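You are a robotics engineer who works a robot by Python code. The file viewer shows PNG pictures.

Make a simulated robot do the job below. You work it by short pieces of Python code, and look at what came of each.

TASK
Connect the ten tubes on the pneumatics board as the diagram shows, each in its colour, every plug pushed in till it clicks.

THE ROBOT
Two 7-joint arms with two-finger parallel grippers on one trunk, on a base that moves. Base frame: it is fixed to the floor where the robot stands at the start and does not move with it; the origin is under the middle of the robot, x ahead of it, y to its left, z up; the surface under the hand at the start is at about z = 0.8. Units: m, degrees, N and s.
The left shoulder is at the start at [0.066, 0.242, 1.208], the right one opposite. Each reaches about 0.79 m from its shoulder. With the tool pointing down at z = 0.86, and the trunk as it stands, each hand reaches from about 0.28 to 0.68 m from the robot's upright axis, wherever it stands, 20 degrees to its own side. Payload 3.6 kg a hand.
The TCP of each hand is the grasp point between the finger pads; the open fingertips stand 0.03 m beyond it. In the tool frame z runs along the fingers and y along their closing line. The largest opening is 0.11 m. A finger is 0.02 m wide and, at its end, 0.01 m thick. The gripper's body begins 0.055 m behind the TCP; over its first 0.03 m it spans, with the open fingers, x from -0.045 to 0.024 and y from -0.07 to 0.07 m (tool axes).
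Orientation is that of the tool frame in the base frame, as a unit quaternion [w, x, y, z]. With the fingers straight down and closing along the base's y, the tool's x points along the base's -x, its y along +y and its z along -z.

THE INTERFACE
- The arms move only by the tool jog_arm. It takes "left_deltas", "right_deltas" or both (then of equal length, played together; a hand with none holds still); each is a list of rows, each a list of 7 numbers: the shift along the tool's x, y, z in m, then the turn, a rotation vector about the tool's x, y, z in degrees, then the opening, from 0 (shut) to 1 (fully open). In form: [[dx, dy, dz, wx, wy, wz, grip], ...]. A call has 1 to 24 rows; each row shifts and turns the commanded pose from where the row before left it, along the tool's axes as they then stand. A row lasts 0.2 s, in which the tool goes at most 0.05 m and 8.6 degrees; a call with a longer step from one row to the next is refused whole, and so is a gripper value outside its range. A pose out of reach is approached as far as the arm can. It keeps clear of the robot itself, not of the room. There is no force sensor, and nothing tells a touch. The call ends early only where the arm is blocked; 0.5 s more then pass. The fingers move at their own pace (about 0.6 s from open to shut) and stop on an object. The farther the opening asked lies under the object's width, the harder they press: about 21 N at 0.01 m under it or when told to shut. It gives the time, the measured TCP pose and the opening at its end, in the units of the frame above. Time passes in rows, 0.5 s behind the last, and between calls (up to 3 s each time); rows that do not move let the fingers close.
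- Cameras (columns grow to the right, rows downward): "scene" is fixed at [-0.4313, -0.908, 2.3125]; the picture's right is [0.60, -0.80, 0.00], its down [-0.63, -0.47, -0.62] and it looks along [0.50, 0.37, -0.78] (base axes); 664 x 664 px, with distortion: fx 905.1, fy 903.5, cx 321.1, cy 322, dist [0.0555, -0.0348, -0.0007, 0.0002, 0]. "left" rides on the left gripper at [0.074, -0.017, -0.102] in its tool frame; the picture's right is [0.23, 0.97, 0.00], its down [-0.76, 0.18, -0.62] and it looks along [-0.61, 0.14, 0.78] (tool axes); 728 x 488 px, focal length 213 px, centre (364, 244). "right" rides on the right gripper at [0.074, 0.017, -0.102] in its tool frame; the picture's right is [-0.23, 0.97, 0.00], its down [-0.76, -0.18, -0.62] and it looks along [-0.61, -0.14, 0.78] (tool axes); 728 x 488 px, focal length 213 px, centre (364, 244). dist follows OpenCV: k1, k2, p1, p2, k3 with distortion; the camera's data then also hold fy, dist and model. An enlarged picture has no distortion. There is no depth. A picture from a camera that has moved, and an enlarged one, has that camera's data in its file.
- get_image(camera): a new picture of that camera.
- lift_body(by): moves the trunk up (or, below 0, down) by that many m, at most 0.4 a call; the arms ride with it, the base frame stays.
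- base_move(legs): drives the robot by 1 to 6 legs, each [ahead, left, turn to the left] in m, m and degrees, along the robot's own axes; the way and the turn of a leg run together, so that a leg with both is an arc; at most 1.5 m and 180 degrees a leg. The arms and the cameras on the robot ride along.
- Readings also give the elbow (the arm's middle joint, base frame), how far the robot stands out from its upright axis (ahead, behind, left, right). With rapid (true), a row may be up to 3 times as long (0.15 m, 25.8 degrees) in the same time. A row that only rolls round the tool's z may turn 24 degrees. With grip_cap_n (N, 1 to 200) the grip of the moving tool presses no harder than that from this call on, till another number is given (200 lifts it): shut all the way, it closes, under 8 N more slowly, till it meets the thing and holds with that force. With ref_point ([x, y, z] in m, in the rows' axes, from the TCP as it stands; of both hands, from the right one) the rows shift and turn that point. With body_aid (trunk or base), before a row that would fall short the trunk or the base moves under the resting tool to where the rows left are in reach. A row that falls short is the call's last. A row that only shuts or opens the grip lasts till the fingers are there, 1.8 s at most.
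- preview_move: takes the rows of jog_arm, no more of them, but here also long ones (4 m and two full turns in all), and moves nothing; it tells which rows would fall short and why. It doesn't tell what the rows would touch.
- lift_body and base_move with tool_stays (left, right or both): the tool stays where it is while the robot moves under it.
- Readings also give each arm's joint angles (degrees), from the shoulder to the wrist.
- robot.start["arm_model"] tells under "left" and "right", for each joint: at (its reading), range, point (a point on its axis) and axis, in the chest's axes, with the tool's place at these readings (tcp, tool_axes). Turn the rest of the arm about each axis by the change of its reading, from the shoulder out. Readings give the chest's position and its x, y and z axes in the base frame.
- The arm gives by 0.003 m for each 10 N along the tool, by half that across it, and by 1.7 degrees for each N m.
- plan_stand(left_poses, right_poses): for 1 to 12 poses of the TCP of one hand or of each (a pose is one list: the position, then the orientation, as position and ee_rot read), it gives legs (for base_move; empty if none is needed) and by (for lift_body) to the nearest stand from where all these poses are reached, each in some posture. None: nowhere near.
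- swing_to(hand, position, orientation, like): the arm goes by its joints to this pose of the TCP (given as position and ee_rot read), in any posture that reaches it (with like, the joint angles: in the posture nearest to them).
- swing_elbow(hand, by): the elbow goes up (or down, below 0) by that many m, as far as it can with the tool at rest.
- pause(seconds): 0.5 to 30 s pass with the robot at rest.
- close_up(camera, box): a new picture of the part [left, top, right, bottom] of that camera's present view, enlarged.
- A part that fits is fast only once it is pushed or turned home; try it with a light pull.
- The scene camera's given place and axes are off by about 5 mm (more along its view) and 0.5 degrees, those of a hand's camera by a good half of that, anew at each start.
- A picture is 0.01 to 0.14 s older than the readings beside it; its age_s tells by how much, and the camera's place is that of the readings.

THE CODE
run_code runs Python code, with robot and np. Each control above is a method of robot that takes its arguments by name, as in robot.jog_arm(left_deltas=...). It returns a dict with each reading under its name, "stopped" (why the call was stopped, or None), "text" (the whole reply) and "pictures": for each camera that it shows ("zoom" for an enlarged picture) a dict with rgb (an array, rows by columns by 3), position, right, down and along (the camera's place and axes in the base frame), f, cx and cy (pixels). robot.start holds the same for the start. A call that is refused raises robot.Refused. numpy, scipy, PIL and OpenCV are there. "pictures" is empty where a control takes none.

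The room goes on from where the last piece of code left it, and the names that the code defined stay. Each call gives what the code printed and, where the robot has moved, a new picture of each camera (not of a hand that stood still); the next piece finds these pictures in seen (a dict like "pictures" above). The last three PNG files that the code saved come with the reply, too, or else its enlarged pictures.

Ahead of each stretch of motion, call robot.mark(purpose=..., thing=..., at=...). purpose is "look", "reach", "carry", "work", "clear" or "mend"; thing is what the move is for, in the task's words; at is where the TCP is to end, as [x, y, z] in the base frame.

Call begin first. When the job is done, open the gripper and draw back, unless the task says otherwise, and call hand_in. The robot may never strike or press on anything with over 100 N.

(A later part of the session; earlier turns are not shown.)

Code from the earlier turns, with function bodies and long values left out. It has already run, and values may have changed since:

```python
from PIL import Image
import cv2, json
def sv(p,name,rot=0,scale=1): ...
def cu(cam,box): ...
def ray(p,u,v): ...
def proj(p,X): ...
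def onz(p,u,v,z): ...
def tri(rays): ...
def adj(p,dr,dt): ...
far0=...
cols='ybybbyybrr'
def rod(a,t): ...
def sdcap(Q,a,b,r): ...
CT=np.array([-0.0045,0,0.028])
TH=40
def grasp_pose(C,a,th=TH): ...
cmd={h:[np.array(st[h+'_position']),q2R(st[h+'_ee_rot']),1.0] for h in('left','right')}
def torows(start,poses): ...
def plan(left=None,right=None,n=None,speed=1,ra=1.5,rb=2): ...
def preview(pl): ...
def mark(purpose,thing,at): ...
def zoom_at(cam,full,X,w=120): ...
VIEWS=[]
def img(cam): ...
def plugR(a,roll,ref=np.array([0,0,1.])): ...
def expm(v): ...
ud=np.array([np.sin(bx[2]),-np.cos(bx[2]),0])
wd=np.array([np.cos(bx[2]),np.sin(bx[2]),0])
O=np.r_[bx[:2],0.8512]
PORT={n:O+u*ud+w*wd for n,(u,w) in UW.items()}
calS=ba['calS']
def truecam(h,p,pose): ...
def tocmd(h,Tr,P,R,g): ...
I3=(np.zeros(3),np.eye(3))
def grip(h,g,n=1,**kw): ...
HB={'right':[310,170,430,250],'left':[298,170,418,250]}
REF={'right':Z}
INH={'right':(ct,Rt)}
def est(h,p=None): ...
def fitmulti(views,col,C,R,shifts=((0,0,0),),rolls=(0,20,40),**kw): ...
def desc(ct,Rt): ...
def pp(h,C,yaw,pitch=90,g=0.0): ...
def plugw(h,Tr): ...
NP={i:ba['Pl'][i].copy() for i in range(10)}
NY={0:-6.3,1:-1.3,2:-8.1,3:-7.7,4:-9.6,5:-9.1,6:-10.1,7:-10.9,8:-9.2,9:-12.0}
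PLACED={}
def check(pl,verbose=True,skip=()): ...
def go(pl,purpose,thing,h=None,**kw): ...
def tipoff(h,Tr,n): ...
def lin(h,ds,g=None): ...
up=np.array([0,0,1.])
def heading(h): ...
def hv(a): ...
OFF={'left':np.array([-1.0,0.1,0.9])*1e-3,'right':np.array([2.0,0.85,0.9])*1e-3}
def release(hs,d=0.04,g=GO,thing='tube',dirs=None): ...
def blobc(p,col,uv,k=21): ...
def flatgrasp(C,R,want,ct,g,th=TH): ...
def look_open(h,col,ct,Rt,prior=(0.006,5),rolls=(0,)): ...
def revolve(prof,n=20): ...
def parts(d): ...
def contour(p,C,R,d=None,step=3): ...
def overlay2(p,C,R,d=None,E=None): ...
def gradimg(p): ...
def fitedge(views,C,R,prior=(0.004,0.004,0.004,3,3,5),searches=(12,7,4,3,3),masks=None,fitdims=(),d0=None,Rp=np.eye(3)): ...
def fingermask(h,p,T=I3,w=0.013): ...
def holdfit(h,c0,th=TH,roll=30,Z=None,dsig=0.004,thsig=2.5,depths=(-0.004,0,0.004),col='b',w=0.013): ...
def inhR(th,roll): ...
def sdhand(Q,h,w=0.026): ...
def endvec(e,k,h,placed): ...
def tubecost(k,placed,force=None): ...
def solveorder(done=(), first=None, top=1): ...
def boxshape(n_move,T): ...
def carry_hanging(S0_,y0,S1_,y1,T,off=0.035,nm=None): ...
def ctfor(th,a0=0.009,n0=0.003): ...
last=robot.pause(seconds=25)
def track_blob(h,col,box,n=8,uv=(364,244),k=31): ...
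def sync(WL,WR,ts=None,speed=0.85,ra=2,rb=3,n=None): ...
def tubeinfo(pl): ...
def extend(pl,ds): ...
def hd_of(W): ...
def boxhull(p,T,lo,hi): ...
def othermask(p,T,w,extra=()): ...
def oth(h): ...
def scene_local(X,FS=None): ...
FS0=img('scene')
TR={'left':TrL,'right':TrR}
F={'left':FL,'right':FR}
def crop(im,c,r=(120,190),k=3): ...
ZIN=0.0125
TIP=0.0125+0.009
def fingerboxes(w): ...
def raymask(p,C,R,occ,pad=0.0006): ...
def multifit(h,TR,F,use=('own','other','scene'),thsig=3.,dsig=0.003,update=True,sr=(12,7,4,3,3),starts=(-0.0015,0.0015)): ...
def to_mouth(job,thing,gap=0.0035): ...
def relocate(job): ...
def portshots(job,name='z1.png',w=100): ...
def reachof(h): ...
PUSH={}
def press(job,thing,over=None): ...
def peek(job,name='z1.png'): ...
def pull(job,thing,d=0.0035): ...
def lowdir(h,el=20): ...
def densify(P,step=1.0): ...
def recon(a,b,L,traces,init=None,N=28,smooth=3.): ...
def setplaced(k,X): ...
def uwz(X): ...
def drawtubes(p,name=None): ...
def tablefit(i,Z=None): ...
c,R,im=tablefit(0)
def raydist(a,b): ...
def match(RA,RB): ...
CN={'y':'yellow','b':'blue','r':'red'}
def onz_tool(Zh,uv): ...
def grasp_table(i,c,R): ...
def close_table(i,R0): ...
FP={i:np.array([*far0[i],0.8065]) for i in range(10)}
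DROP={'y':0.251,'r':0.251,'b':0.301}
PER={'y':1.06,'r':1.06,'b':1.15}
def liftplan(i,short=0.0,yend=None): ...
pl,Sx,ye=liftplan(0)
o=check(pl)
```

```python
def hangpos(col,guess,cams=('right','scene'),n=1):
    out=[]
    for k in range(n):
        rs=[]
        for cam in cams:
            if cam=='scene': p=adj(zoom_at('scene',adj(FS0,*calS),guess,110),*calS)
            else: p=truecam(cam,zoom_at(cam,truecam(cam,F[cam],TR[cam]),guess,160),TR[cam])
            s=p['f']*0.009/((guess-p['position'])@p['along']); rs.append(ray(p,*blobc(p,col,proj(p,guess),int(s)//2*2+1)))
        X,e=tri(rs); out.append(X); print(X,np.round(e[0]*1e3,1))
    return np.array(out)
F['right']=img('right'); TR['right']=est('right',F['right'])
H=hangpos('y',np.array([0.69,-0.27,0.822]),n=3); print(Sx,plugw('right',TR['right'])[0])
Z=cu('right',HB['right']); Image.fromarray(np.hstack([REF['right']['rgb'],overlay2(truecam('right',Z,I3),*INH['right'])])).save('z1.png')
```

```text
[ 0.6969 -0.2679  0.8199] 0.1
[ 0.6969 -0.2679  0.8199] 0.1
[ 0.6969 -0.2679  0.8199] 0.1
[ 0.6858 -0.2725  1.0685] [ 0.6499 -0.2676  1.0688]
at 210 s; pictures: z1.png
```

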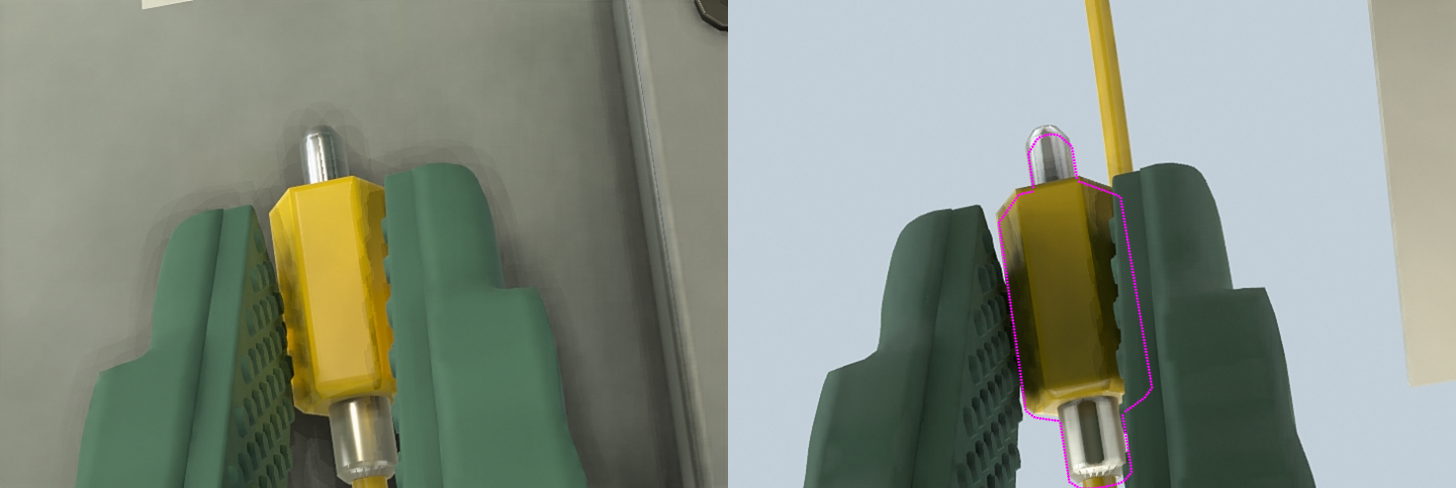

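```python
def carryplan(S0_,y0,S1_,y1,col,off=0.04,zfrac=0.6):
    S0_=np.array(S0_);S1_=np.array(S1_); T=PER[col]
    for m in(1,2,3,4):
        fr=np.r_[0,boxshape(m,T)]; n=len(fr); nz=max(int(np.ceil(abs(S1_[2]-S0_[2])/0.024)),int(n*zfrac)); t=np.clip(np.arange(1,n+1)/min(nz,n),0,1); fz=t*t*(3-2*t)
        S=S0_+np.c_[np.outer(fr,(S1_-S0_)[:2]),fz*(S1_-S0_)[2]]; Y=y0+(y1-y0)*fr
        P=[pp('right',s-off*hv(y),y) for s,y in zip(S,Y)]
        rw=np.array(torows(cmd['right'],P))
        if np.linalg.norm(rw[:,:3],axis=1).max()<0.049 and np.linalg.norm(rw[:,3:6],axis=1).max()<8.5: break
    Hh=S-up*DROP[col]; allp=np.vstack(list(PLACED.values()))
    print('n',n,'hanging plug clearance',[int(sdcap(allp,h-0.02*up,s,0.008).min()*1e3) for h,s in zip(Hh,S)])
    return {'right':P}
def curS(off=0.04):
    C_=cmd['right'][0]+OFF['right']+cmd['right'][1]@INH['right'][0]; hd=heading('right'); return C_+off*hd,np.degrees(np.arctan2(hd[1],hd[0]))
S0_,y0=curS(); Hg=np.array([0.459,-0.092,1.06])
pl=carryplan(S0_,y0,Hg+DROP['y']*up,80,'y'); o=check(pl); r=go(pl,'carry','yellow tube')
for h in cmd: F[h]=img(h); TR[h]=est(h,F[h])
box=[300,150,440,290]
print(track_blob('left','y',box,n=8).T); sv(cu('left',box),'z1.png')
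```

```text
n 17 hanging plug clearance [43, 41, 38, 31, 23, 34, 66, 98, 108, 118, 109, 91, 78, 70, 66, 64, 64]
 hand-hand [184, 188, 197, 212, 219, 222, 231, 234, 230, 225, 216, 204, 191, 180, 173, 169, 168]
  right tubes 96 105 122 147 178 212 246 279 307 328 327 321 316 314 312 311 311
  right wrist dist 0.428..0.449
17 rows; every row is in reach
t 214.0 rows 17
right P [ 0.4474 -0.1525  1.3296] meas-cmd mm [-0.98 -0.07  0.51] rot [0.09 0.07 0.53] w 0.0134 q [  99   36  -37   94  158 -132   39]
[[301.0169 301.012  301.0321 301.0653 301.0387 301.038  301.0387 301.0011]
 [248.7371 248.7332 248.7463 248.6307 248.6246 248.6294 248.6247 248.7328]]
at 215 s; pictures: scene, right, z1.png
```

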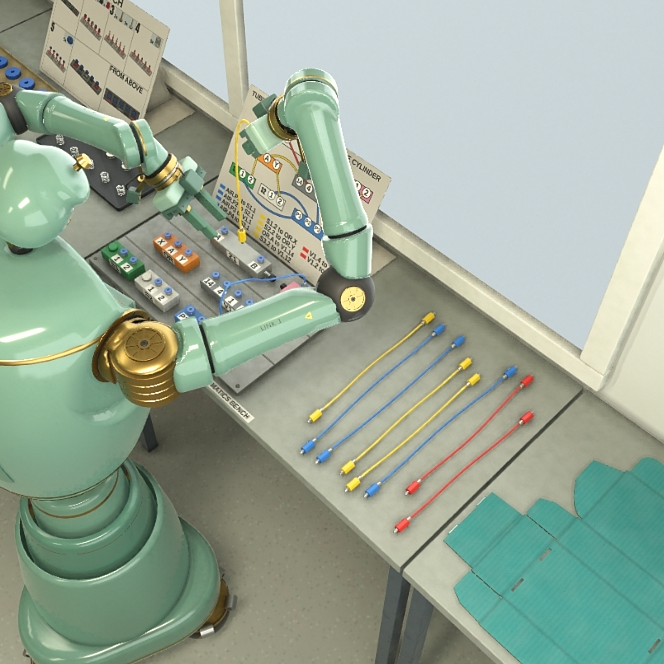

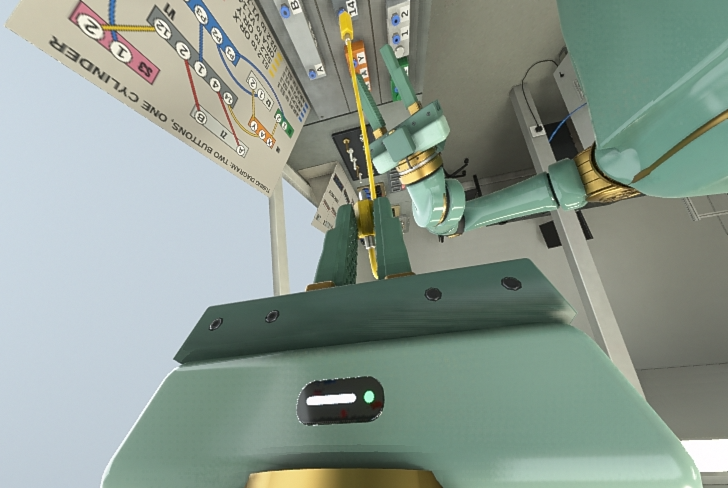

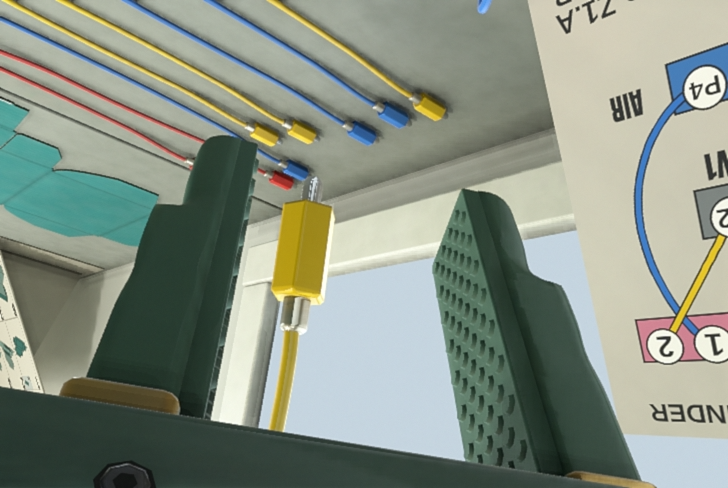

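```python
def hangfit(col,guess,cams=('left','right','scene')):
    views=[];rs=[]
    for cam in cams:
        if cam=='scene': p=adj(zoom_at('scene',adj(FS0,*calS),guess,110),*calS)
        else: p=truecam(cam,zoom_at(cam,truecam(cam,F[cam],TR[cam]),guess,120),TR[cam])
        s=p['f']*0.009/((guess-p['position'])@p['along']); rs.append(ray(p,*blobc(p,col,proj(p,guess),int(s)//2*2+1))); views.append(p)
    C0,e=tri(rs)
    # trim the other cameras onto this point, as their poses bear noise
    o,d=rs[0]; C0=o+d*((C0-o)@d)
    for p,(o,d) in zip(views[1:],rs[1:]):
        du=proj(p,o+d*((C0-o)@d))-proj(p,C0); p['cx']=p['cx']+du[0]; p['cy']=p['cy']+du[1]
    c,R,inf=fitmulti(views,col,C0,plugR([0,0,-1],0,np.array([1.,0,0])),rolls=(0,15,30,45),prior=(0.003,8),s0=12)
    print('hang',c,'axis',R[:,2],'ray misses',np.round(np.array(e)*1e3,1),'inl %.2f'%inf['inl'],'corner heading %.0f'%(np.degrees(np.arctan2(R[1,0],R[0,0]))%60))
    ims=[]
    for p in views:
        im=overlay2(p,c,R); uv=proj(p,c); s=p['f']*0.034/((c-p['position'])@p['along']); ims.append(cv2.warpAffine(im,np.array([[200/s,0,150-uv[0]*200/s],[0,200/s,200-uv[1]*200/s]]),(300,400),flags=cv2.INTER_CUBIC))
    return c,R,np.hstack(ims)
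THL=42
def take_hanging(col,c,R,want,close=True):
    G,hd=flatgrasp(c,R,want,ctfor(THL),0.33,THL); print('heading %.0f'%hd); thing=CN[col]+' tube, hanging plug'
    tg=tocmd('left',TR['left'],*G); h_=hd_of(tg)
    cur=cmd['left'][0]; W=[tg]
    if np.linalg.norm(tg[0]-cur)>0.035: W=[(tg[0]-0.03*h_+0.003*up,tg[1],0.36),tg]
    pl=plan(left=W,speed=0.6,rb=2.5); o=check(pl,verbose=False); print('tubes',min(x[1][0] for x in o).round(3) if hasattr(min(x[1][0] for x in o),'round') else '','hands',round(min(x[0] for x in o),3))
    go(pl,'reach',thing,quiet=True)
    F['left']=img('left'); TR['left']=est('left',F['left'])
    return G,hd
Ch,Rh,im=hangfit('y',Hg); G,hd=take_hanging('y',Ch,Rh,-75)
ct,Rt,im2=look_open('left','y',ctfor(THL),G[1].T@Rh); Image.fromarray(np.hstack([im,im2[44:444]])).save('z1.png')
```

```text
hang [ 0.4516 -0.09    1.0646] axis [-0.0292 -0.0129 -0.9995] ray misses [0.3 0.4 0.6] inl 0.63 corner heading 57
heading -63
tubes 0.067 hands 0.127
5 rows; every row is in reach
left c [-3.69  0.35 34.01] theta 49.2 side -1.2 roll 29.9 med 0.23 inl 0.87 n 173 sd [0.3  0.08 0.58] [1.1 0.5 0.6]
at 216 s; pictures: scene, left, z1.png
```

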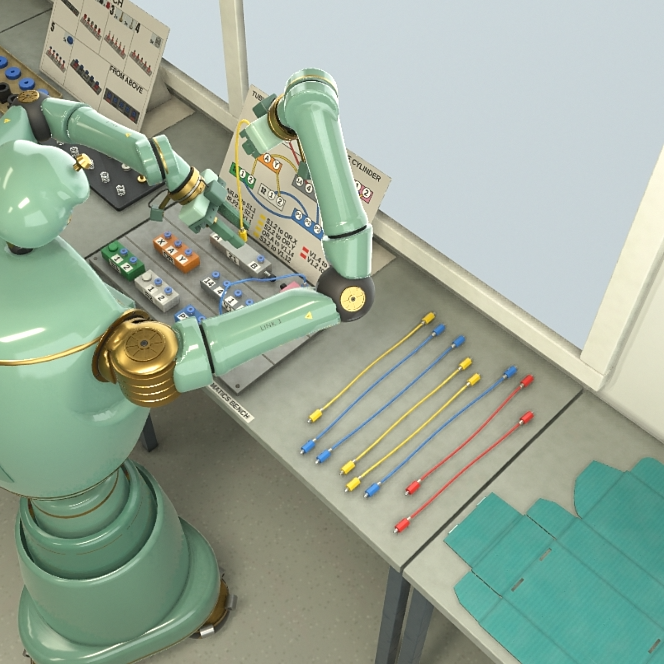

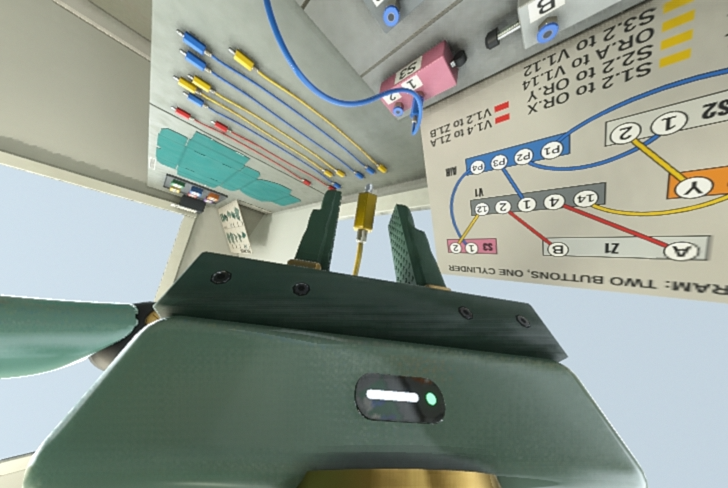

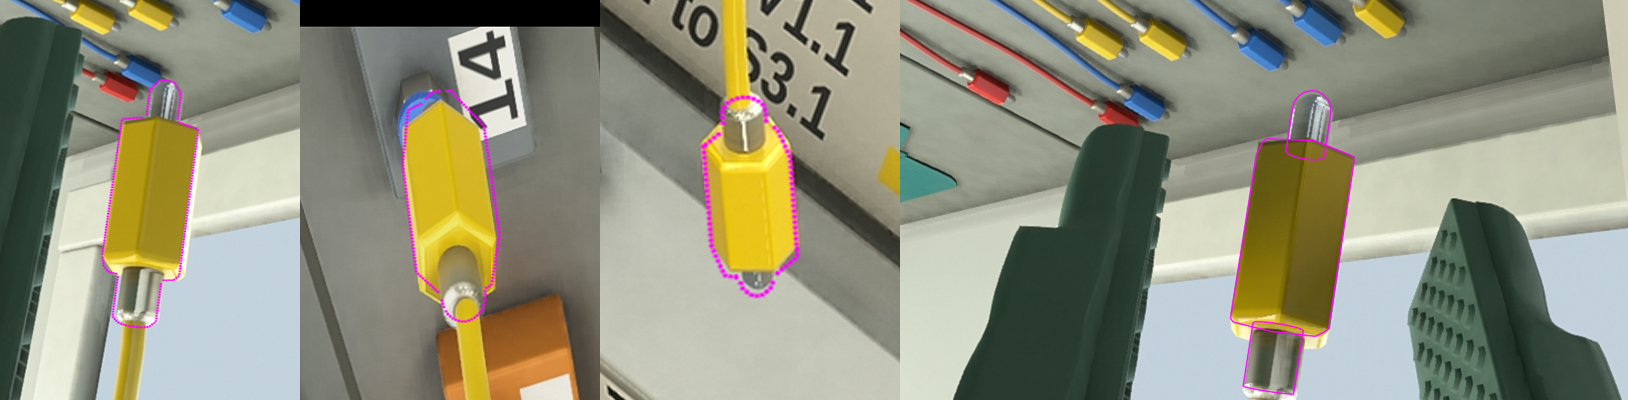

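```python
def close_hanging(col,c,R,cams=('left','right')):
    for h in cmd: F[h]=img(h); TR[h]=est(h,F[h])
    X=hangpos(col,c,cams=cams)[0]; ct=TR['left'][1].T@(X-TR['left'][0]); d=ct-ctfor(THL); print('in tool',(ct*1e3).round(1),'off',(d*1e3).round(1))
    if abs(d[1])>0.008 or np.hypot(d[0],d[2])>0.0065: raise RuntimeError('check the pinch')
    mark('reach',CN[col]+' tube, hanging plug',cmd['left'][0]); grip('left',0.0,quiet=True); print('width',last['left_width'])
    for h in cmd: F[h]=img(h); TR[h]=est(h,F[h])
    Zh=truecam('left',cu('left',HB['left']),I3); ct[1]=0
    a=TR['left'][1].T@R[:,2]; INH['left']=(ct,inhR(np.degrees(np.arctan2(a[0],a[2])),30))
    return multifit('left',TR,F,use=('own','other'),dsig=0.002,thsig=2,sr=(24,14,7,4,3))
im=close_hanging('y',Ch,Rh); Image.fromarray(im).save('z1.png')
```

```text
[ 0.4525 -0.0913  1.0623] 0.4
in tool [ 1.5 -0.9 27.2] off [-0.3 -0.9  1.8]
width 0.012
left c [-0.32 -0.3  26.35] theta 41.4 side 0.8 roll 32.0 was c [ 1.49  0.   27.17] theta 42.1 side 0.0 roll 30.0 inl 0.58 n 178 tip moved [-1.99  0.01 -0.65]
at 217 s; pictures: scene, left, z1.png
```

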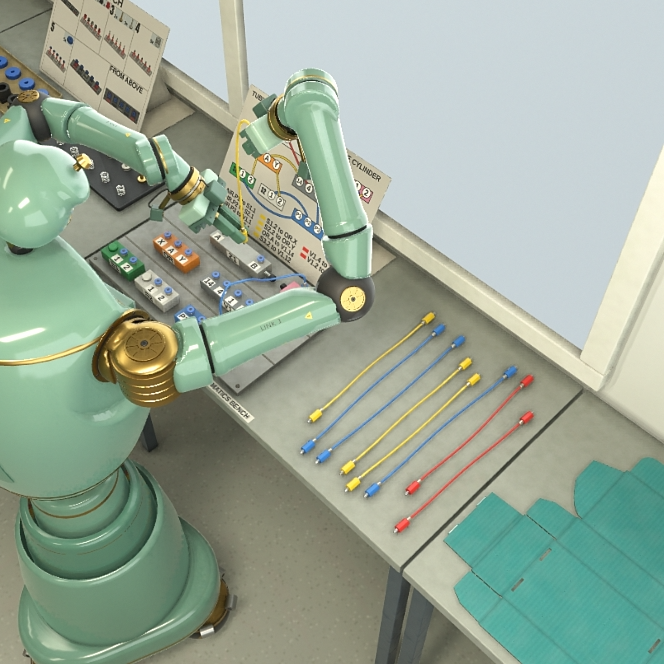

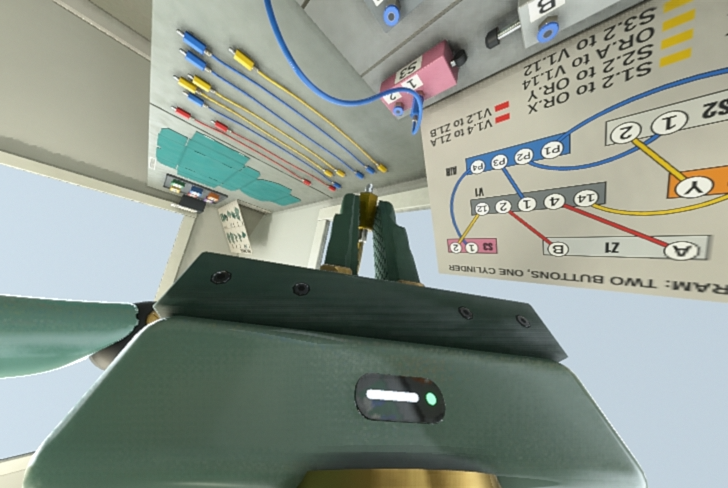

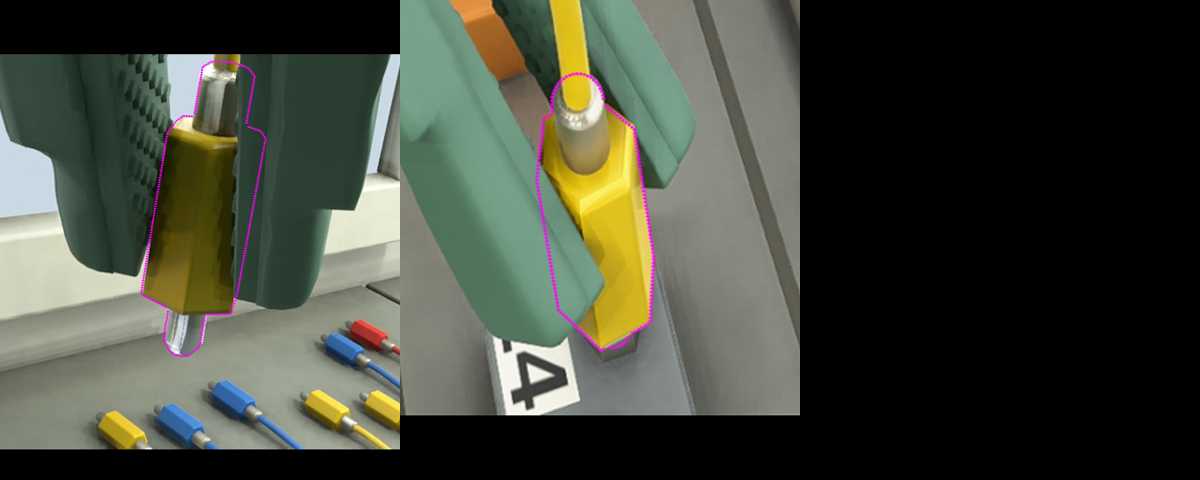

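```python
HOV=ZIN+0.009+0.008
def flat(h): INH[h]=(INH[h][0]*[1,0,1],inhR(np.degrees(np.arctan2(INH[h][1][0,2],INH[h][1][2,2])),30 if last[h+'_width']<0.0128 else 0))
flat('left'); INH['left']=(np.array([0.0003,0,0.0266]),INH['left'][1])
OFF['left']=np.array([-0.3,0.,1.2])*1e-3; OFF['right']=np.array([1.2,1.3,-0.2])*1e-3
yL,yR=-85,112
WL=[pp('left',[0.455,-0.07,1.03],-70),pp('left',[0.462,-0.068,0.94],-82),pp('left',[0.461,-0.095,0.893],yL),pp('left',PORT['V12']+HOV*up,yL)]
WR=[pp('right',[0.50,-0.17,1.22],95),pp('right',[0.545,-0.20,1.05],108),pp('right',[0.549,-0.20,0.925],yR),pp('right',PORT['S3.2']+HOV*up,yR)]
def approach(WL,WR,thing,minclear=0.004,force=False):
    pl=sync(WL,WR); o=check(pl); tubeinfo(pl)
    rr=preview(extend(pl,[-0.025*up,lambda W:-0.04*hd_of(W)-0.005*up]))
    ok='every row' in rr['text'] and min(min(x[1][0],x[2][0]) for x in o)>minclear and min(x[0] for x in o)>0.02
    if ok or force: go(pl,'carry',thing,quiet=True); return True
    print('NOT MOVED'); return False
def survey(job,use=None,box=[170,200,370,400]):
    relocate({}); ims=[multifit(h,TR,F,use=(use or {}).get(h,('own','other','scene'))) for h in job]
    Image.fromarray(np.vstack(ims)).save('z1.png')
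    for h,n in job.items(): print(h,n,'tip offset mm',(tipoff(h,TR[h],n)*1e3).round(2),'axis',plugw(h,TR[h])[1][:,2])
    sv(cu('scene',box),'z2.png')
job={'left':'V12','right':'S3.2'}
if approach(WL,WR,'yellow tube to V1.12 and S3.2'): survey(job)
```

```text
hand-hand [131, 148, 159, 163, 163, 166, 170, 172, 172, 163, 148, 131, 116, 104, 100]
  left tubes 70 66 61 56 48 38 32 33 32 28 23 22 18 12B4 11B4
  left wrist dist 0.382..0.468
  right tubes 305 288 265 242 219 199 181 158 135 101 70 42 26 21 21
  right wrist dist 0.453..0.564
 span/dz/devL/devR 47/244/-22/11 66/229/-10/17 91/211/-2/18 109/192/3/18 123/174/8/17 135/159/13/16 145/144/17/15 152/128/21/14 156/109/23/13 154/88/26/13 148/65/29/14 139/41/33/16 129/19/37/20 119/5/41/24 116/1/43/26
17 rows; every row is in reach
15 rows; every row is in reach
left ports ['V1', 'P3', 'V2', 'V12'] res 0.2 shift [ 0.26 -0.2  -0.5 ] [-0.03  0.01  0.07] sd [0.08 0.09 0.08] | true-cmd [ 0.33 -0.56  1.64] [-0.33  0.13 -0.09]
right ports ['S3.2', 'V12', 'V2'] res 0.4 shift [-0.47 -0.46  0.69] [-0.01  0.01  0.07] sd [0.16 0.49 0.3 ] | true-cmd [-1.93  2.98 -0.07] [-0.08  0.14  0.09]
left c [-0.76 -0.13 27.48] theta 40.8 side 0.3 roll 32.5 was c [ 0.3  0.  26.6] theta 41.4 side 0.0 roll 30.0 inl 0.70 n 261 tip moved [-1.24 -0.03  1.04]
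right c [-2.62  0.09 25.86] theta 42.5 side 0.1 roll 59.1 was c [-3.84  0.1  26.58] theta 40.0 side 0.0 roll 0.0 inl 0.64 n 236 tip moved [ 1.91  0.01 -1.33]
left V12 tip offset mm [ 0.62 -2.41  8.59] axis [ 0.0033 -0.0164 -0.9999]
right S3.2 tip offset mm [-2.39 -0.55  7.91] axis [ 0.0128 -0.0416 -0.9991]
at 220 s; pictures: scene, right, left, z1.png, z2.png
```

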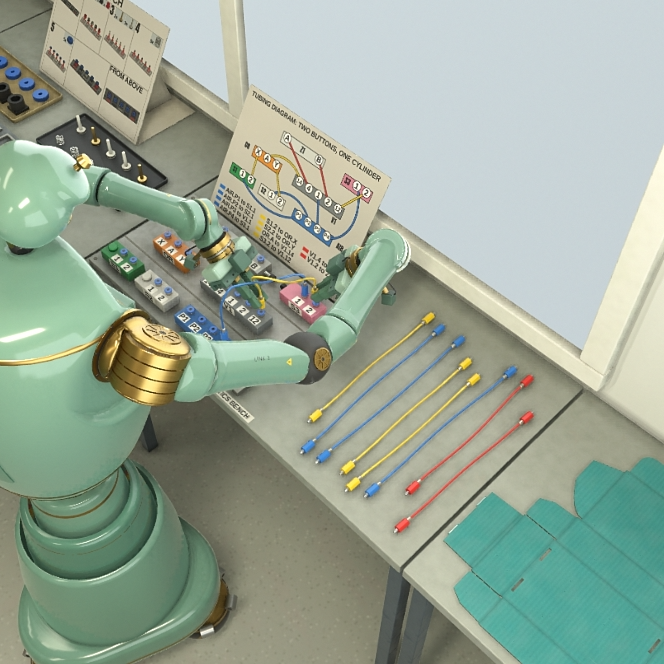

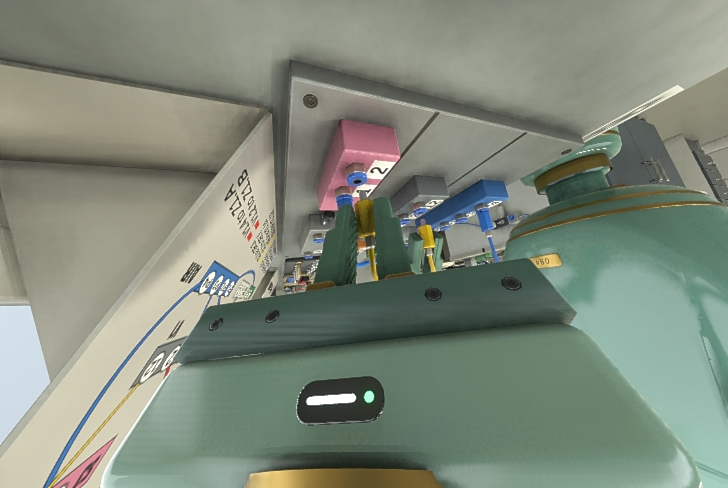

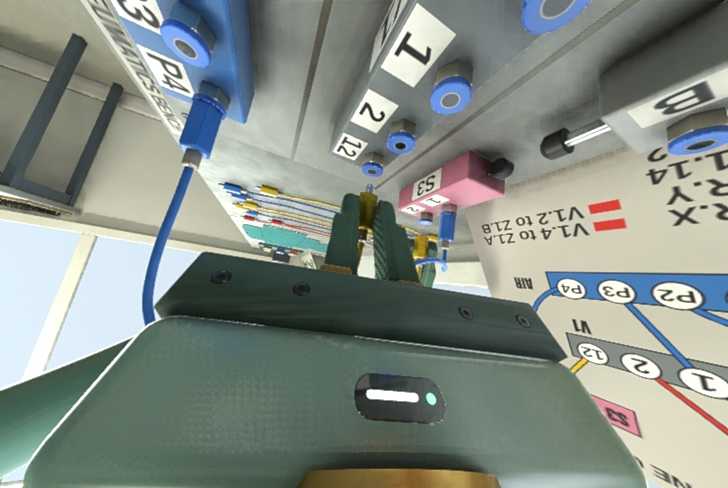

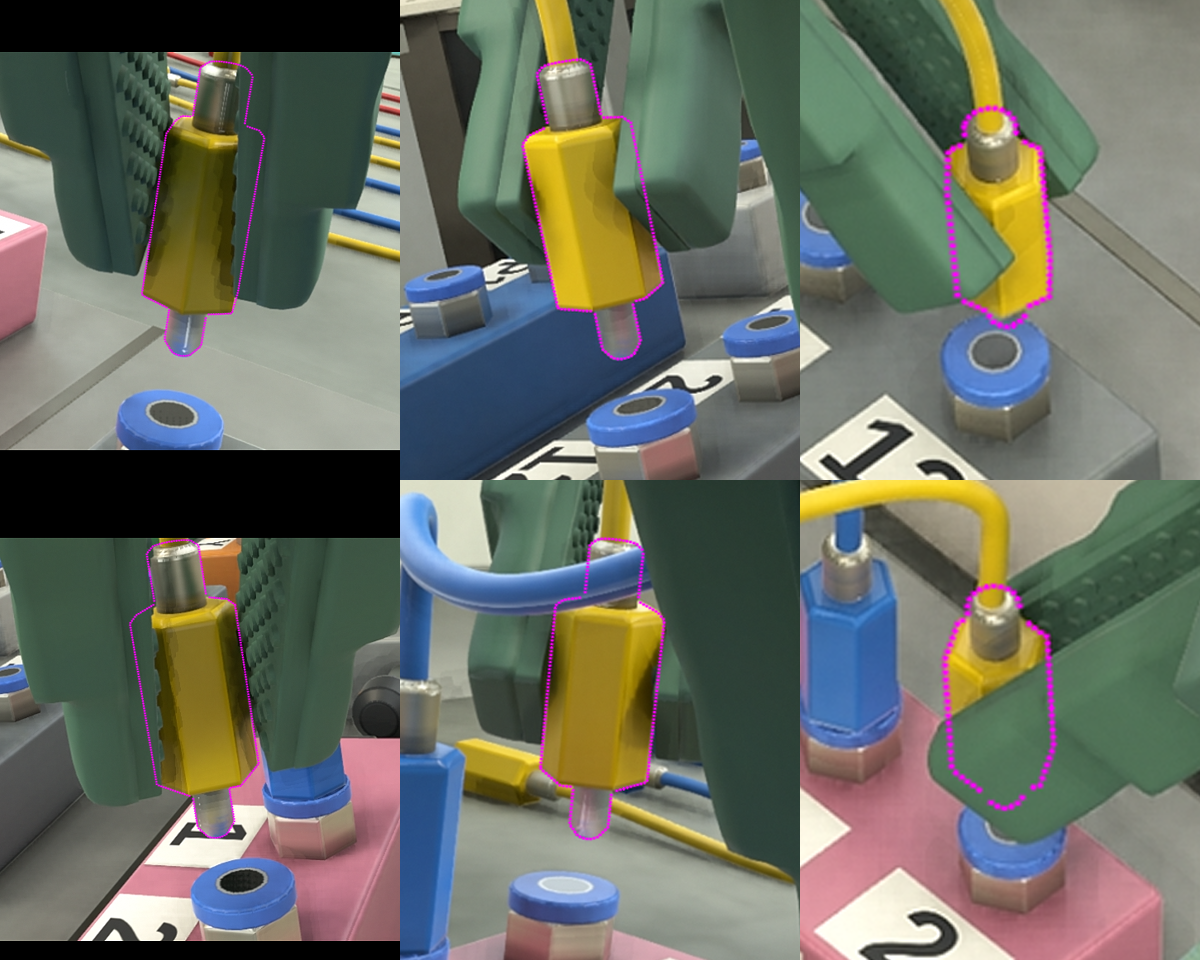

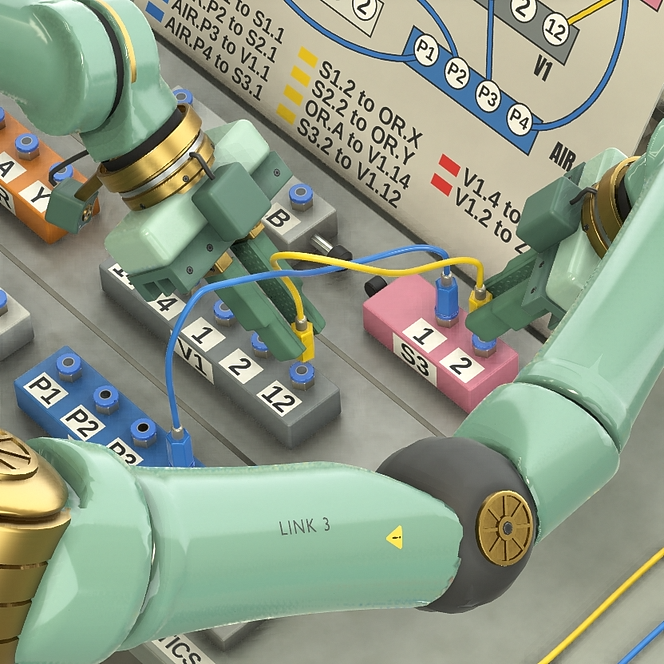

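```python
keep=INH['right']; ims=[]
for th in(38,40,42.5):
    INH['right']=(np.array([-0.0032,0.0001,0.0264]),inhR(th,0)); im=multifit('right',TR,F,thsig=0.02,update=False); ims.append(im[60:400,880:1120])
INH['right']=keep
Image.fromarray(np.hstack(ims)).resize((1440,680),Image.LANCZOS).save('z1.png')
```

```text
right c [-2.66  0.19 25.83] theta 38.0 side -0.0 roll 0.6 was c [-3.2  0.1 26.4] theta 38.0 side 0.0 roll 0.0 inl 0.39 n 230 tip moved [ 0.54  0.09 -0.57]
right c [-2.59  0.12 25.76] theta 40.0 side -0.0 roll 59.7 was c [-3.2  0.1 26.4] theta 40.0 side 0.0 roll 0.0 inl 0.48 n 230 tip moved [ 0.61  0.02 -0.64]
right c [-2.61  0.1  25.82] theta 42.5 side 0.0 roll 58.8 was c [-3.2  0.1 26.4] theta 42.5 side 0.0 roll 0.0 inl 0.63 n 233 tip moved [ 0.59  0.   -0.58]
at 220 s; pictures: z1.png
```

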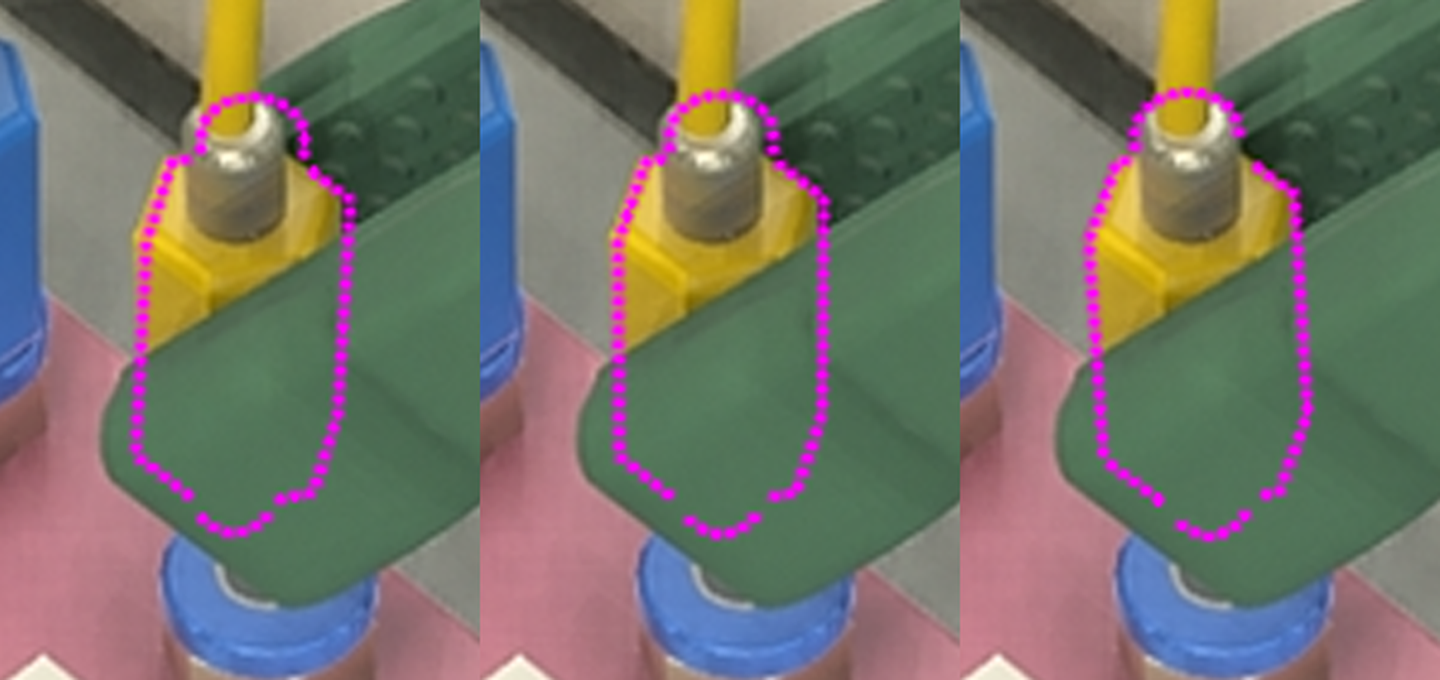

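```python
def settheta(h,th,pivot=-0.0215):
    c,R=INH[h]; p=c+pivot*R[:,2]; d=np.radians(th)-np.arctan2(R[0,2],R[2,2]); R2=rod([0,1,0],d)@R; INH[h]=(p-pivot*R2[:,2],R2)
settheta('right',41.3)
def to_mouth(job,thing,gap=0.003):
    pl={}
    for h,n in job.items():
        C_,R_=plugw(h,TR[h]); d=-tipoff(h,TR[h],n)+gap*up; w=np.cross(R_[:,2],-up)
        if np.linalg.norm(w)<0.009: w*=0
        tl=INH[h][0]+TIP*INH[h][1][:,2]; P,R,g=cmd[h]; t0=P+R@tl
        pl[h]=[(t0+d*np.array(k)-expm(w*k[0])@R@tl,expm(w*k[0])@R,g) for k in([.7,.7,.35],[1,1,.8],[1,1,1])]
    go(pl,'carry',thing,quiet=True)
to_mouth(job,'yellow tube to V1.12 and S3.2'); relocate(job); portshots(job)
```

```text
3 rows; every row is in reach
left ports ['V1', 'P3', 'V2', 'V12', 'ZB'] res 0.4 shift [ 0.14  0.7  -0.44] [-0.04 -0.04  0.12] sd [0.05 0.07 0.06] | true-cmd [-0.05 -0.04  1.4 ] [-0.19  0.2  -0.07]
right ports ['S3.2', 'V12'] res 0.3 shift [0.14 0.99 1.02] [-0.02 -0.05  0.01] sd [0.18 0.57 0.31] | true-cmd [-0.45  1.99  0.23] [-0.22 -0.2   0.1 ]
left V12 tip offset mm [-0.42  0.62  2.7 ]
right S3.2 tip offset mm [ 1.7  -1.08  3.22]
at 221 s; pictures: scene, right, left, z1.png
```

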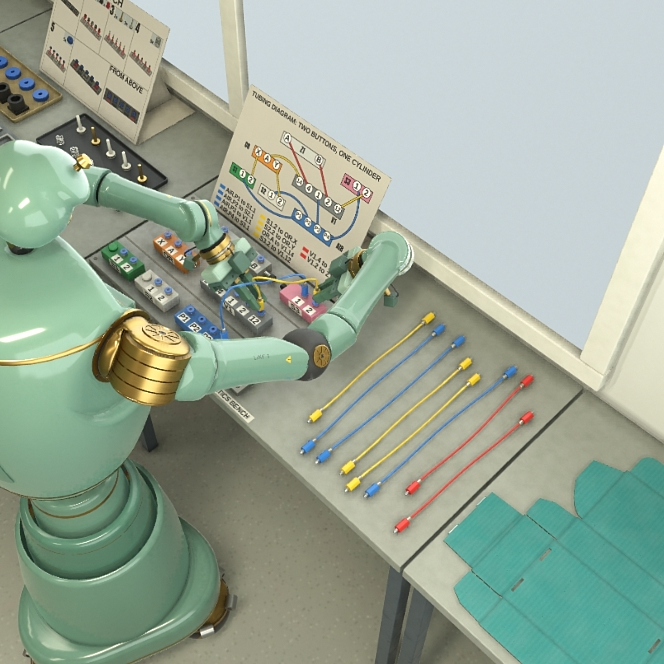

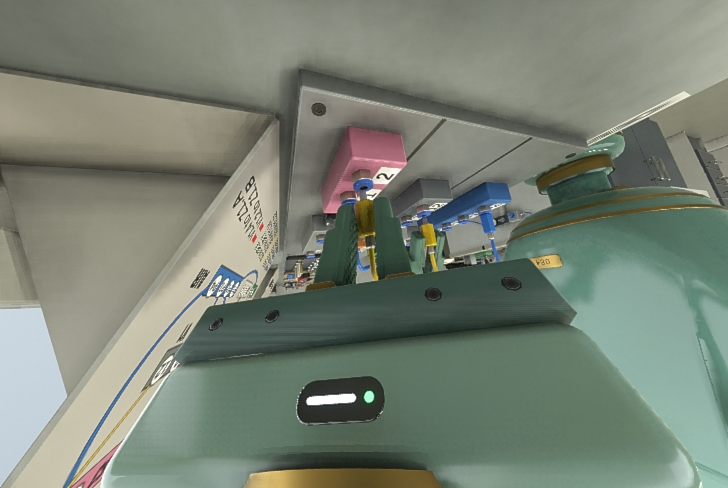

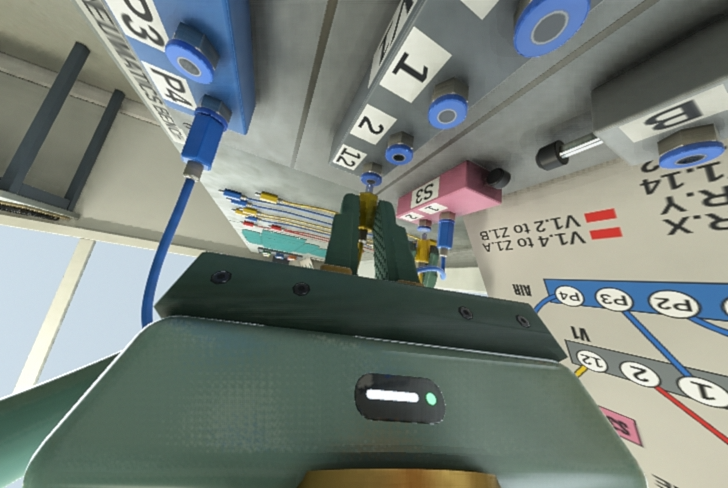

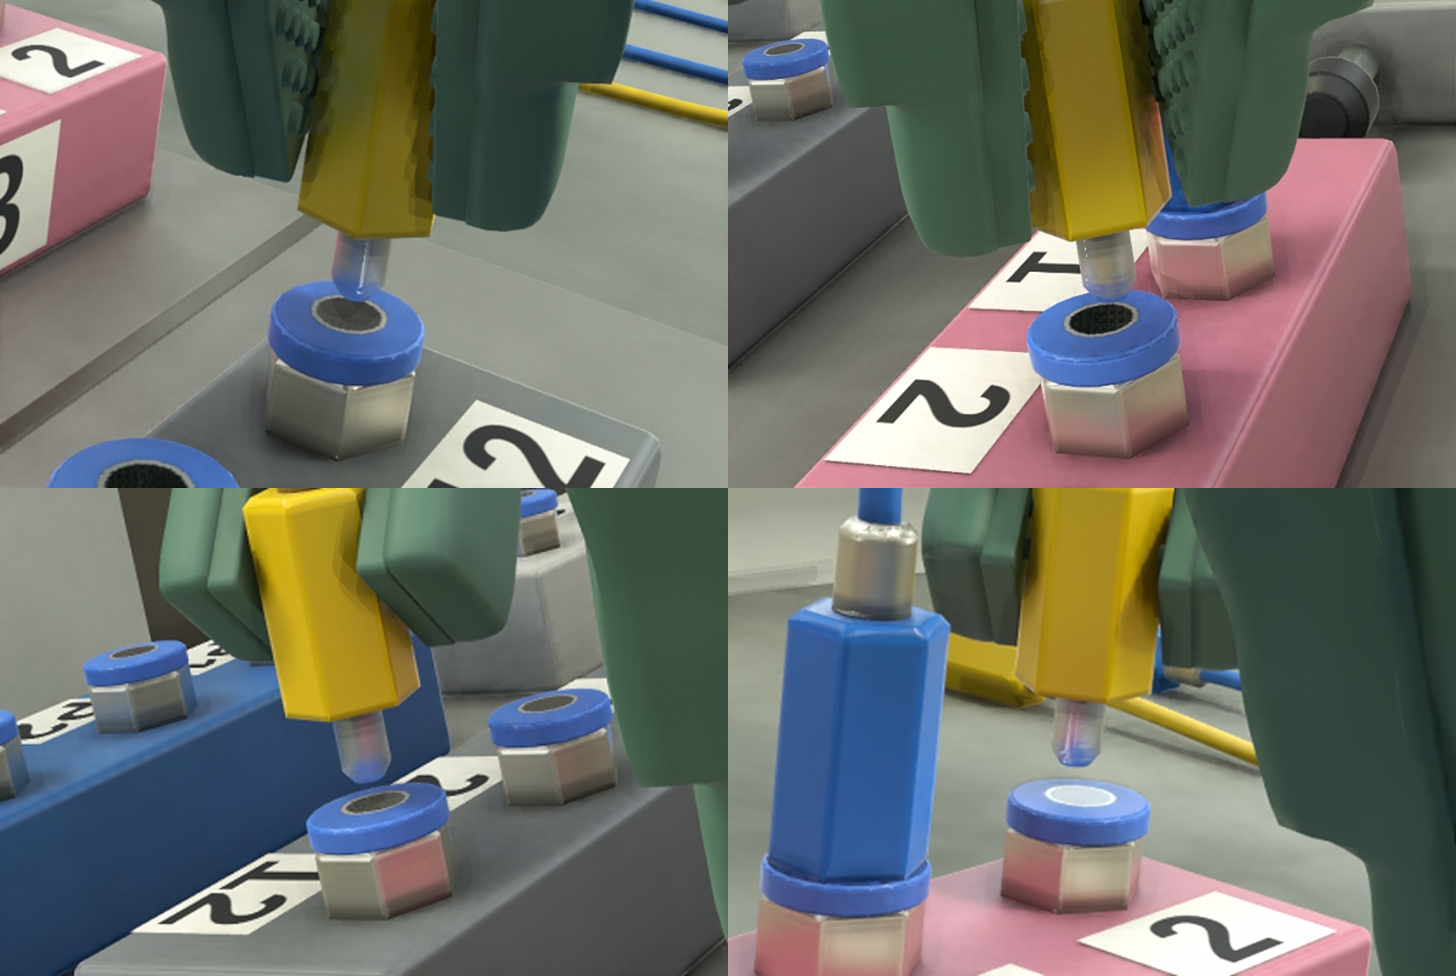

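```python
TR['right']=(TR['right'][0]+np.array([-0.00015,-0.00025,0]),TR['right'][1])
def press(job,thing,over=None):
    pl={}
    for h,n in job.items():
        t=tipoff(h,TR[h],n); lat=-np.r_[t[:2],0]; gap=t[2]
        ov=(over or {}).get(h) or float(np.interp(reachof(h),[0.3,0.62],[0.007,0.0095])); PUSH[h]=ov
        zs=[gap*0.25,gap,gap+0.004,gap+0.008,gap+0.009+ov*0.4,gap+0.009+ov*0.8,gap+0.009+ov]
        pl[h]=lin(h,[lat-up*z for z in zs]); print(h,'reach %.2f over %.1f'%(reachof(h),ov*1e3))
    go(pl,'work',thing,quiet=True)
press(job,'yellow tube plugs into V1.12 and S3.2'); peek(job)
```

```text
left reach 0.52 over 8.7
right reach 0.49 over 8.5
7 rows; every row is in reach
left V12 tip offset mm [-1.16  0.48 -9.39] true-cmd [-1.4  1.   9.4]
right S3.2 tip offset mm [-0.24  0.5  -8.37] true-cmd [-0.9  1.7  9.1]
at 223 s; pictures: scene, right, left, z1.png
```

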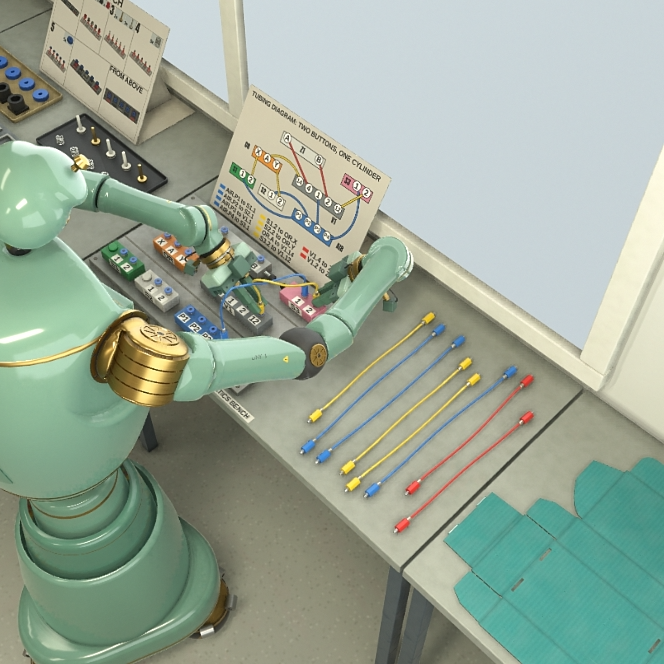

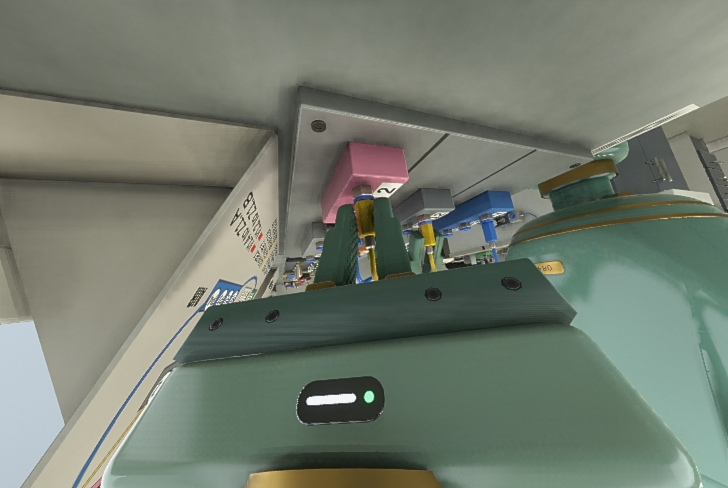

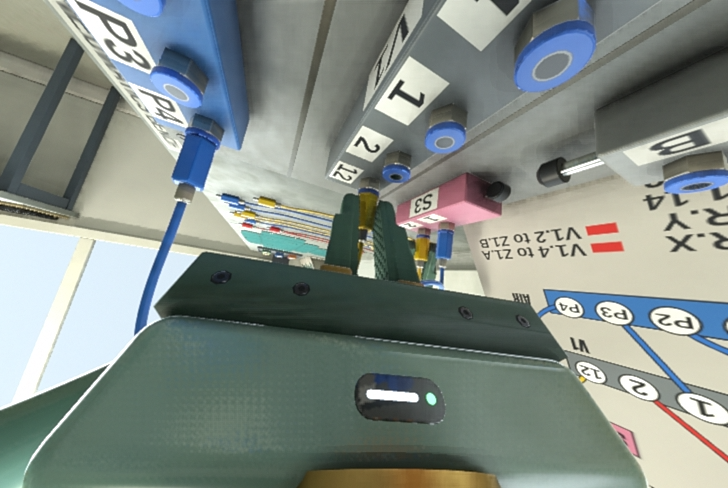

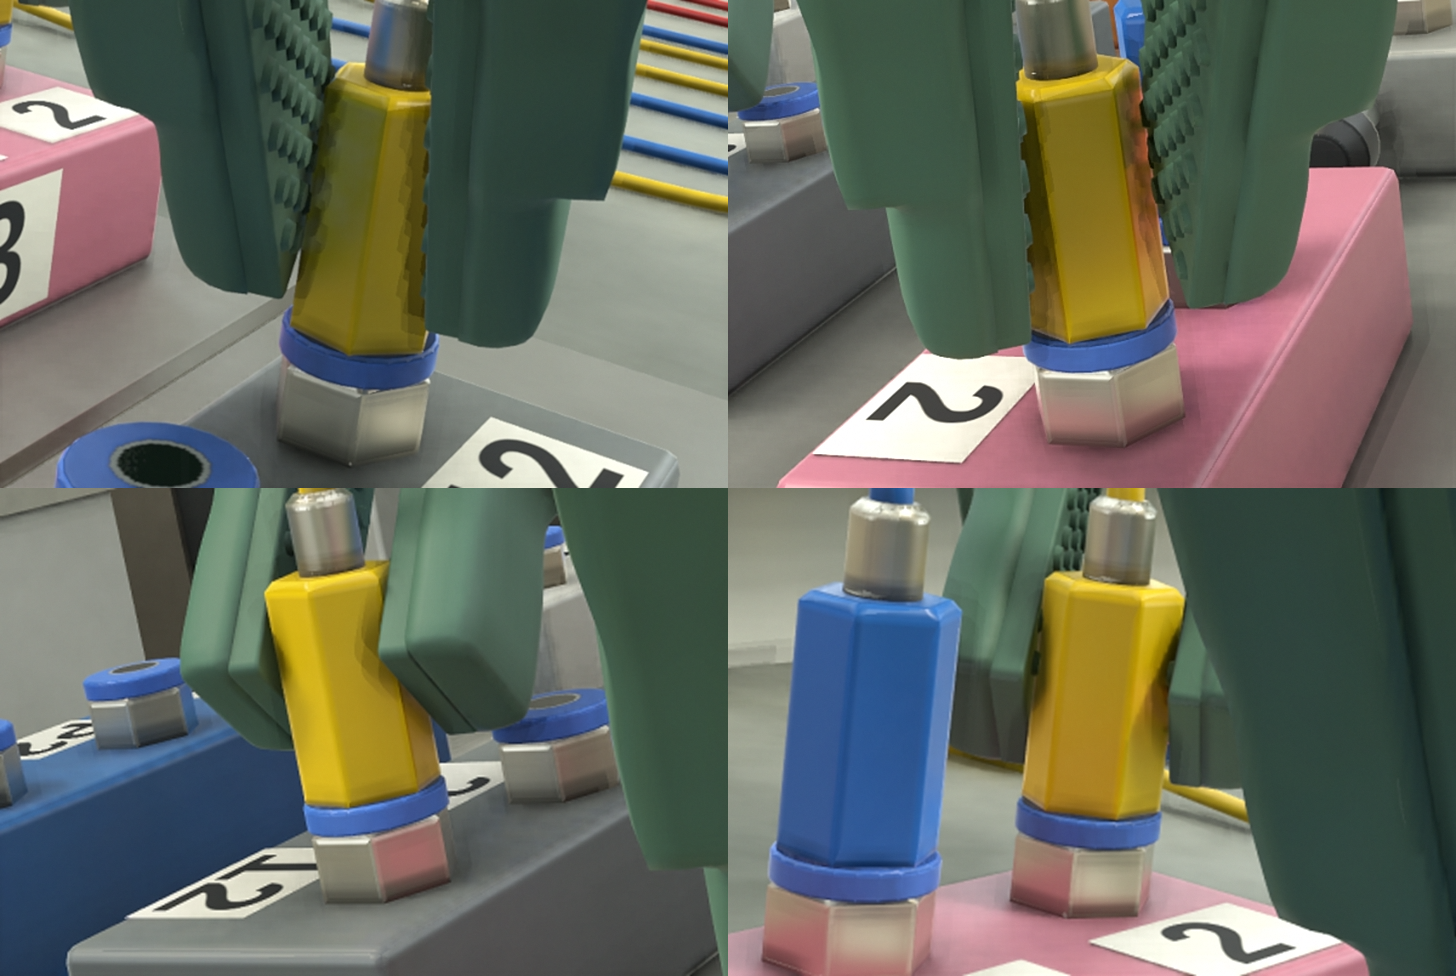

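```python
pull(job,'the yellow plugs'); peek(job); sv(cu('scene',[195,225,355,385]),'z2.png')
```

```text
3 rows; every row is in reach
left V12 tip offset mm [-0.36 -0.46 -9.17] true-cmd [-0.2 -0.7 -2.2]
right S3.2 tip offset mm [ 0.45 -0.23 -9.3 ] true-cmd [-0.1  1.5 -3.6]
at 224 s; pictures: scene, z1.png, z2.png
```

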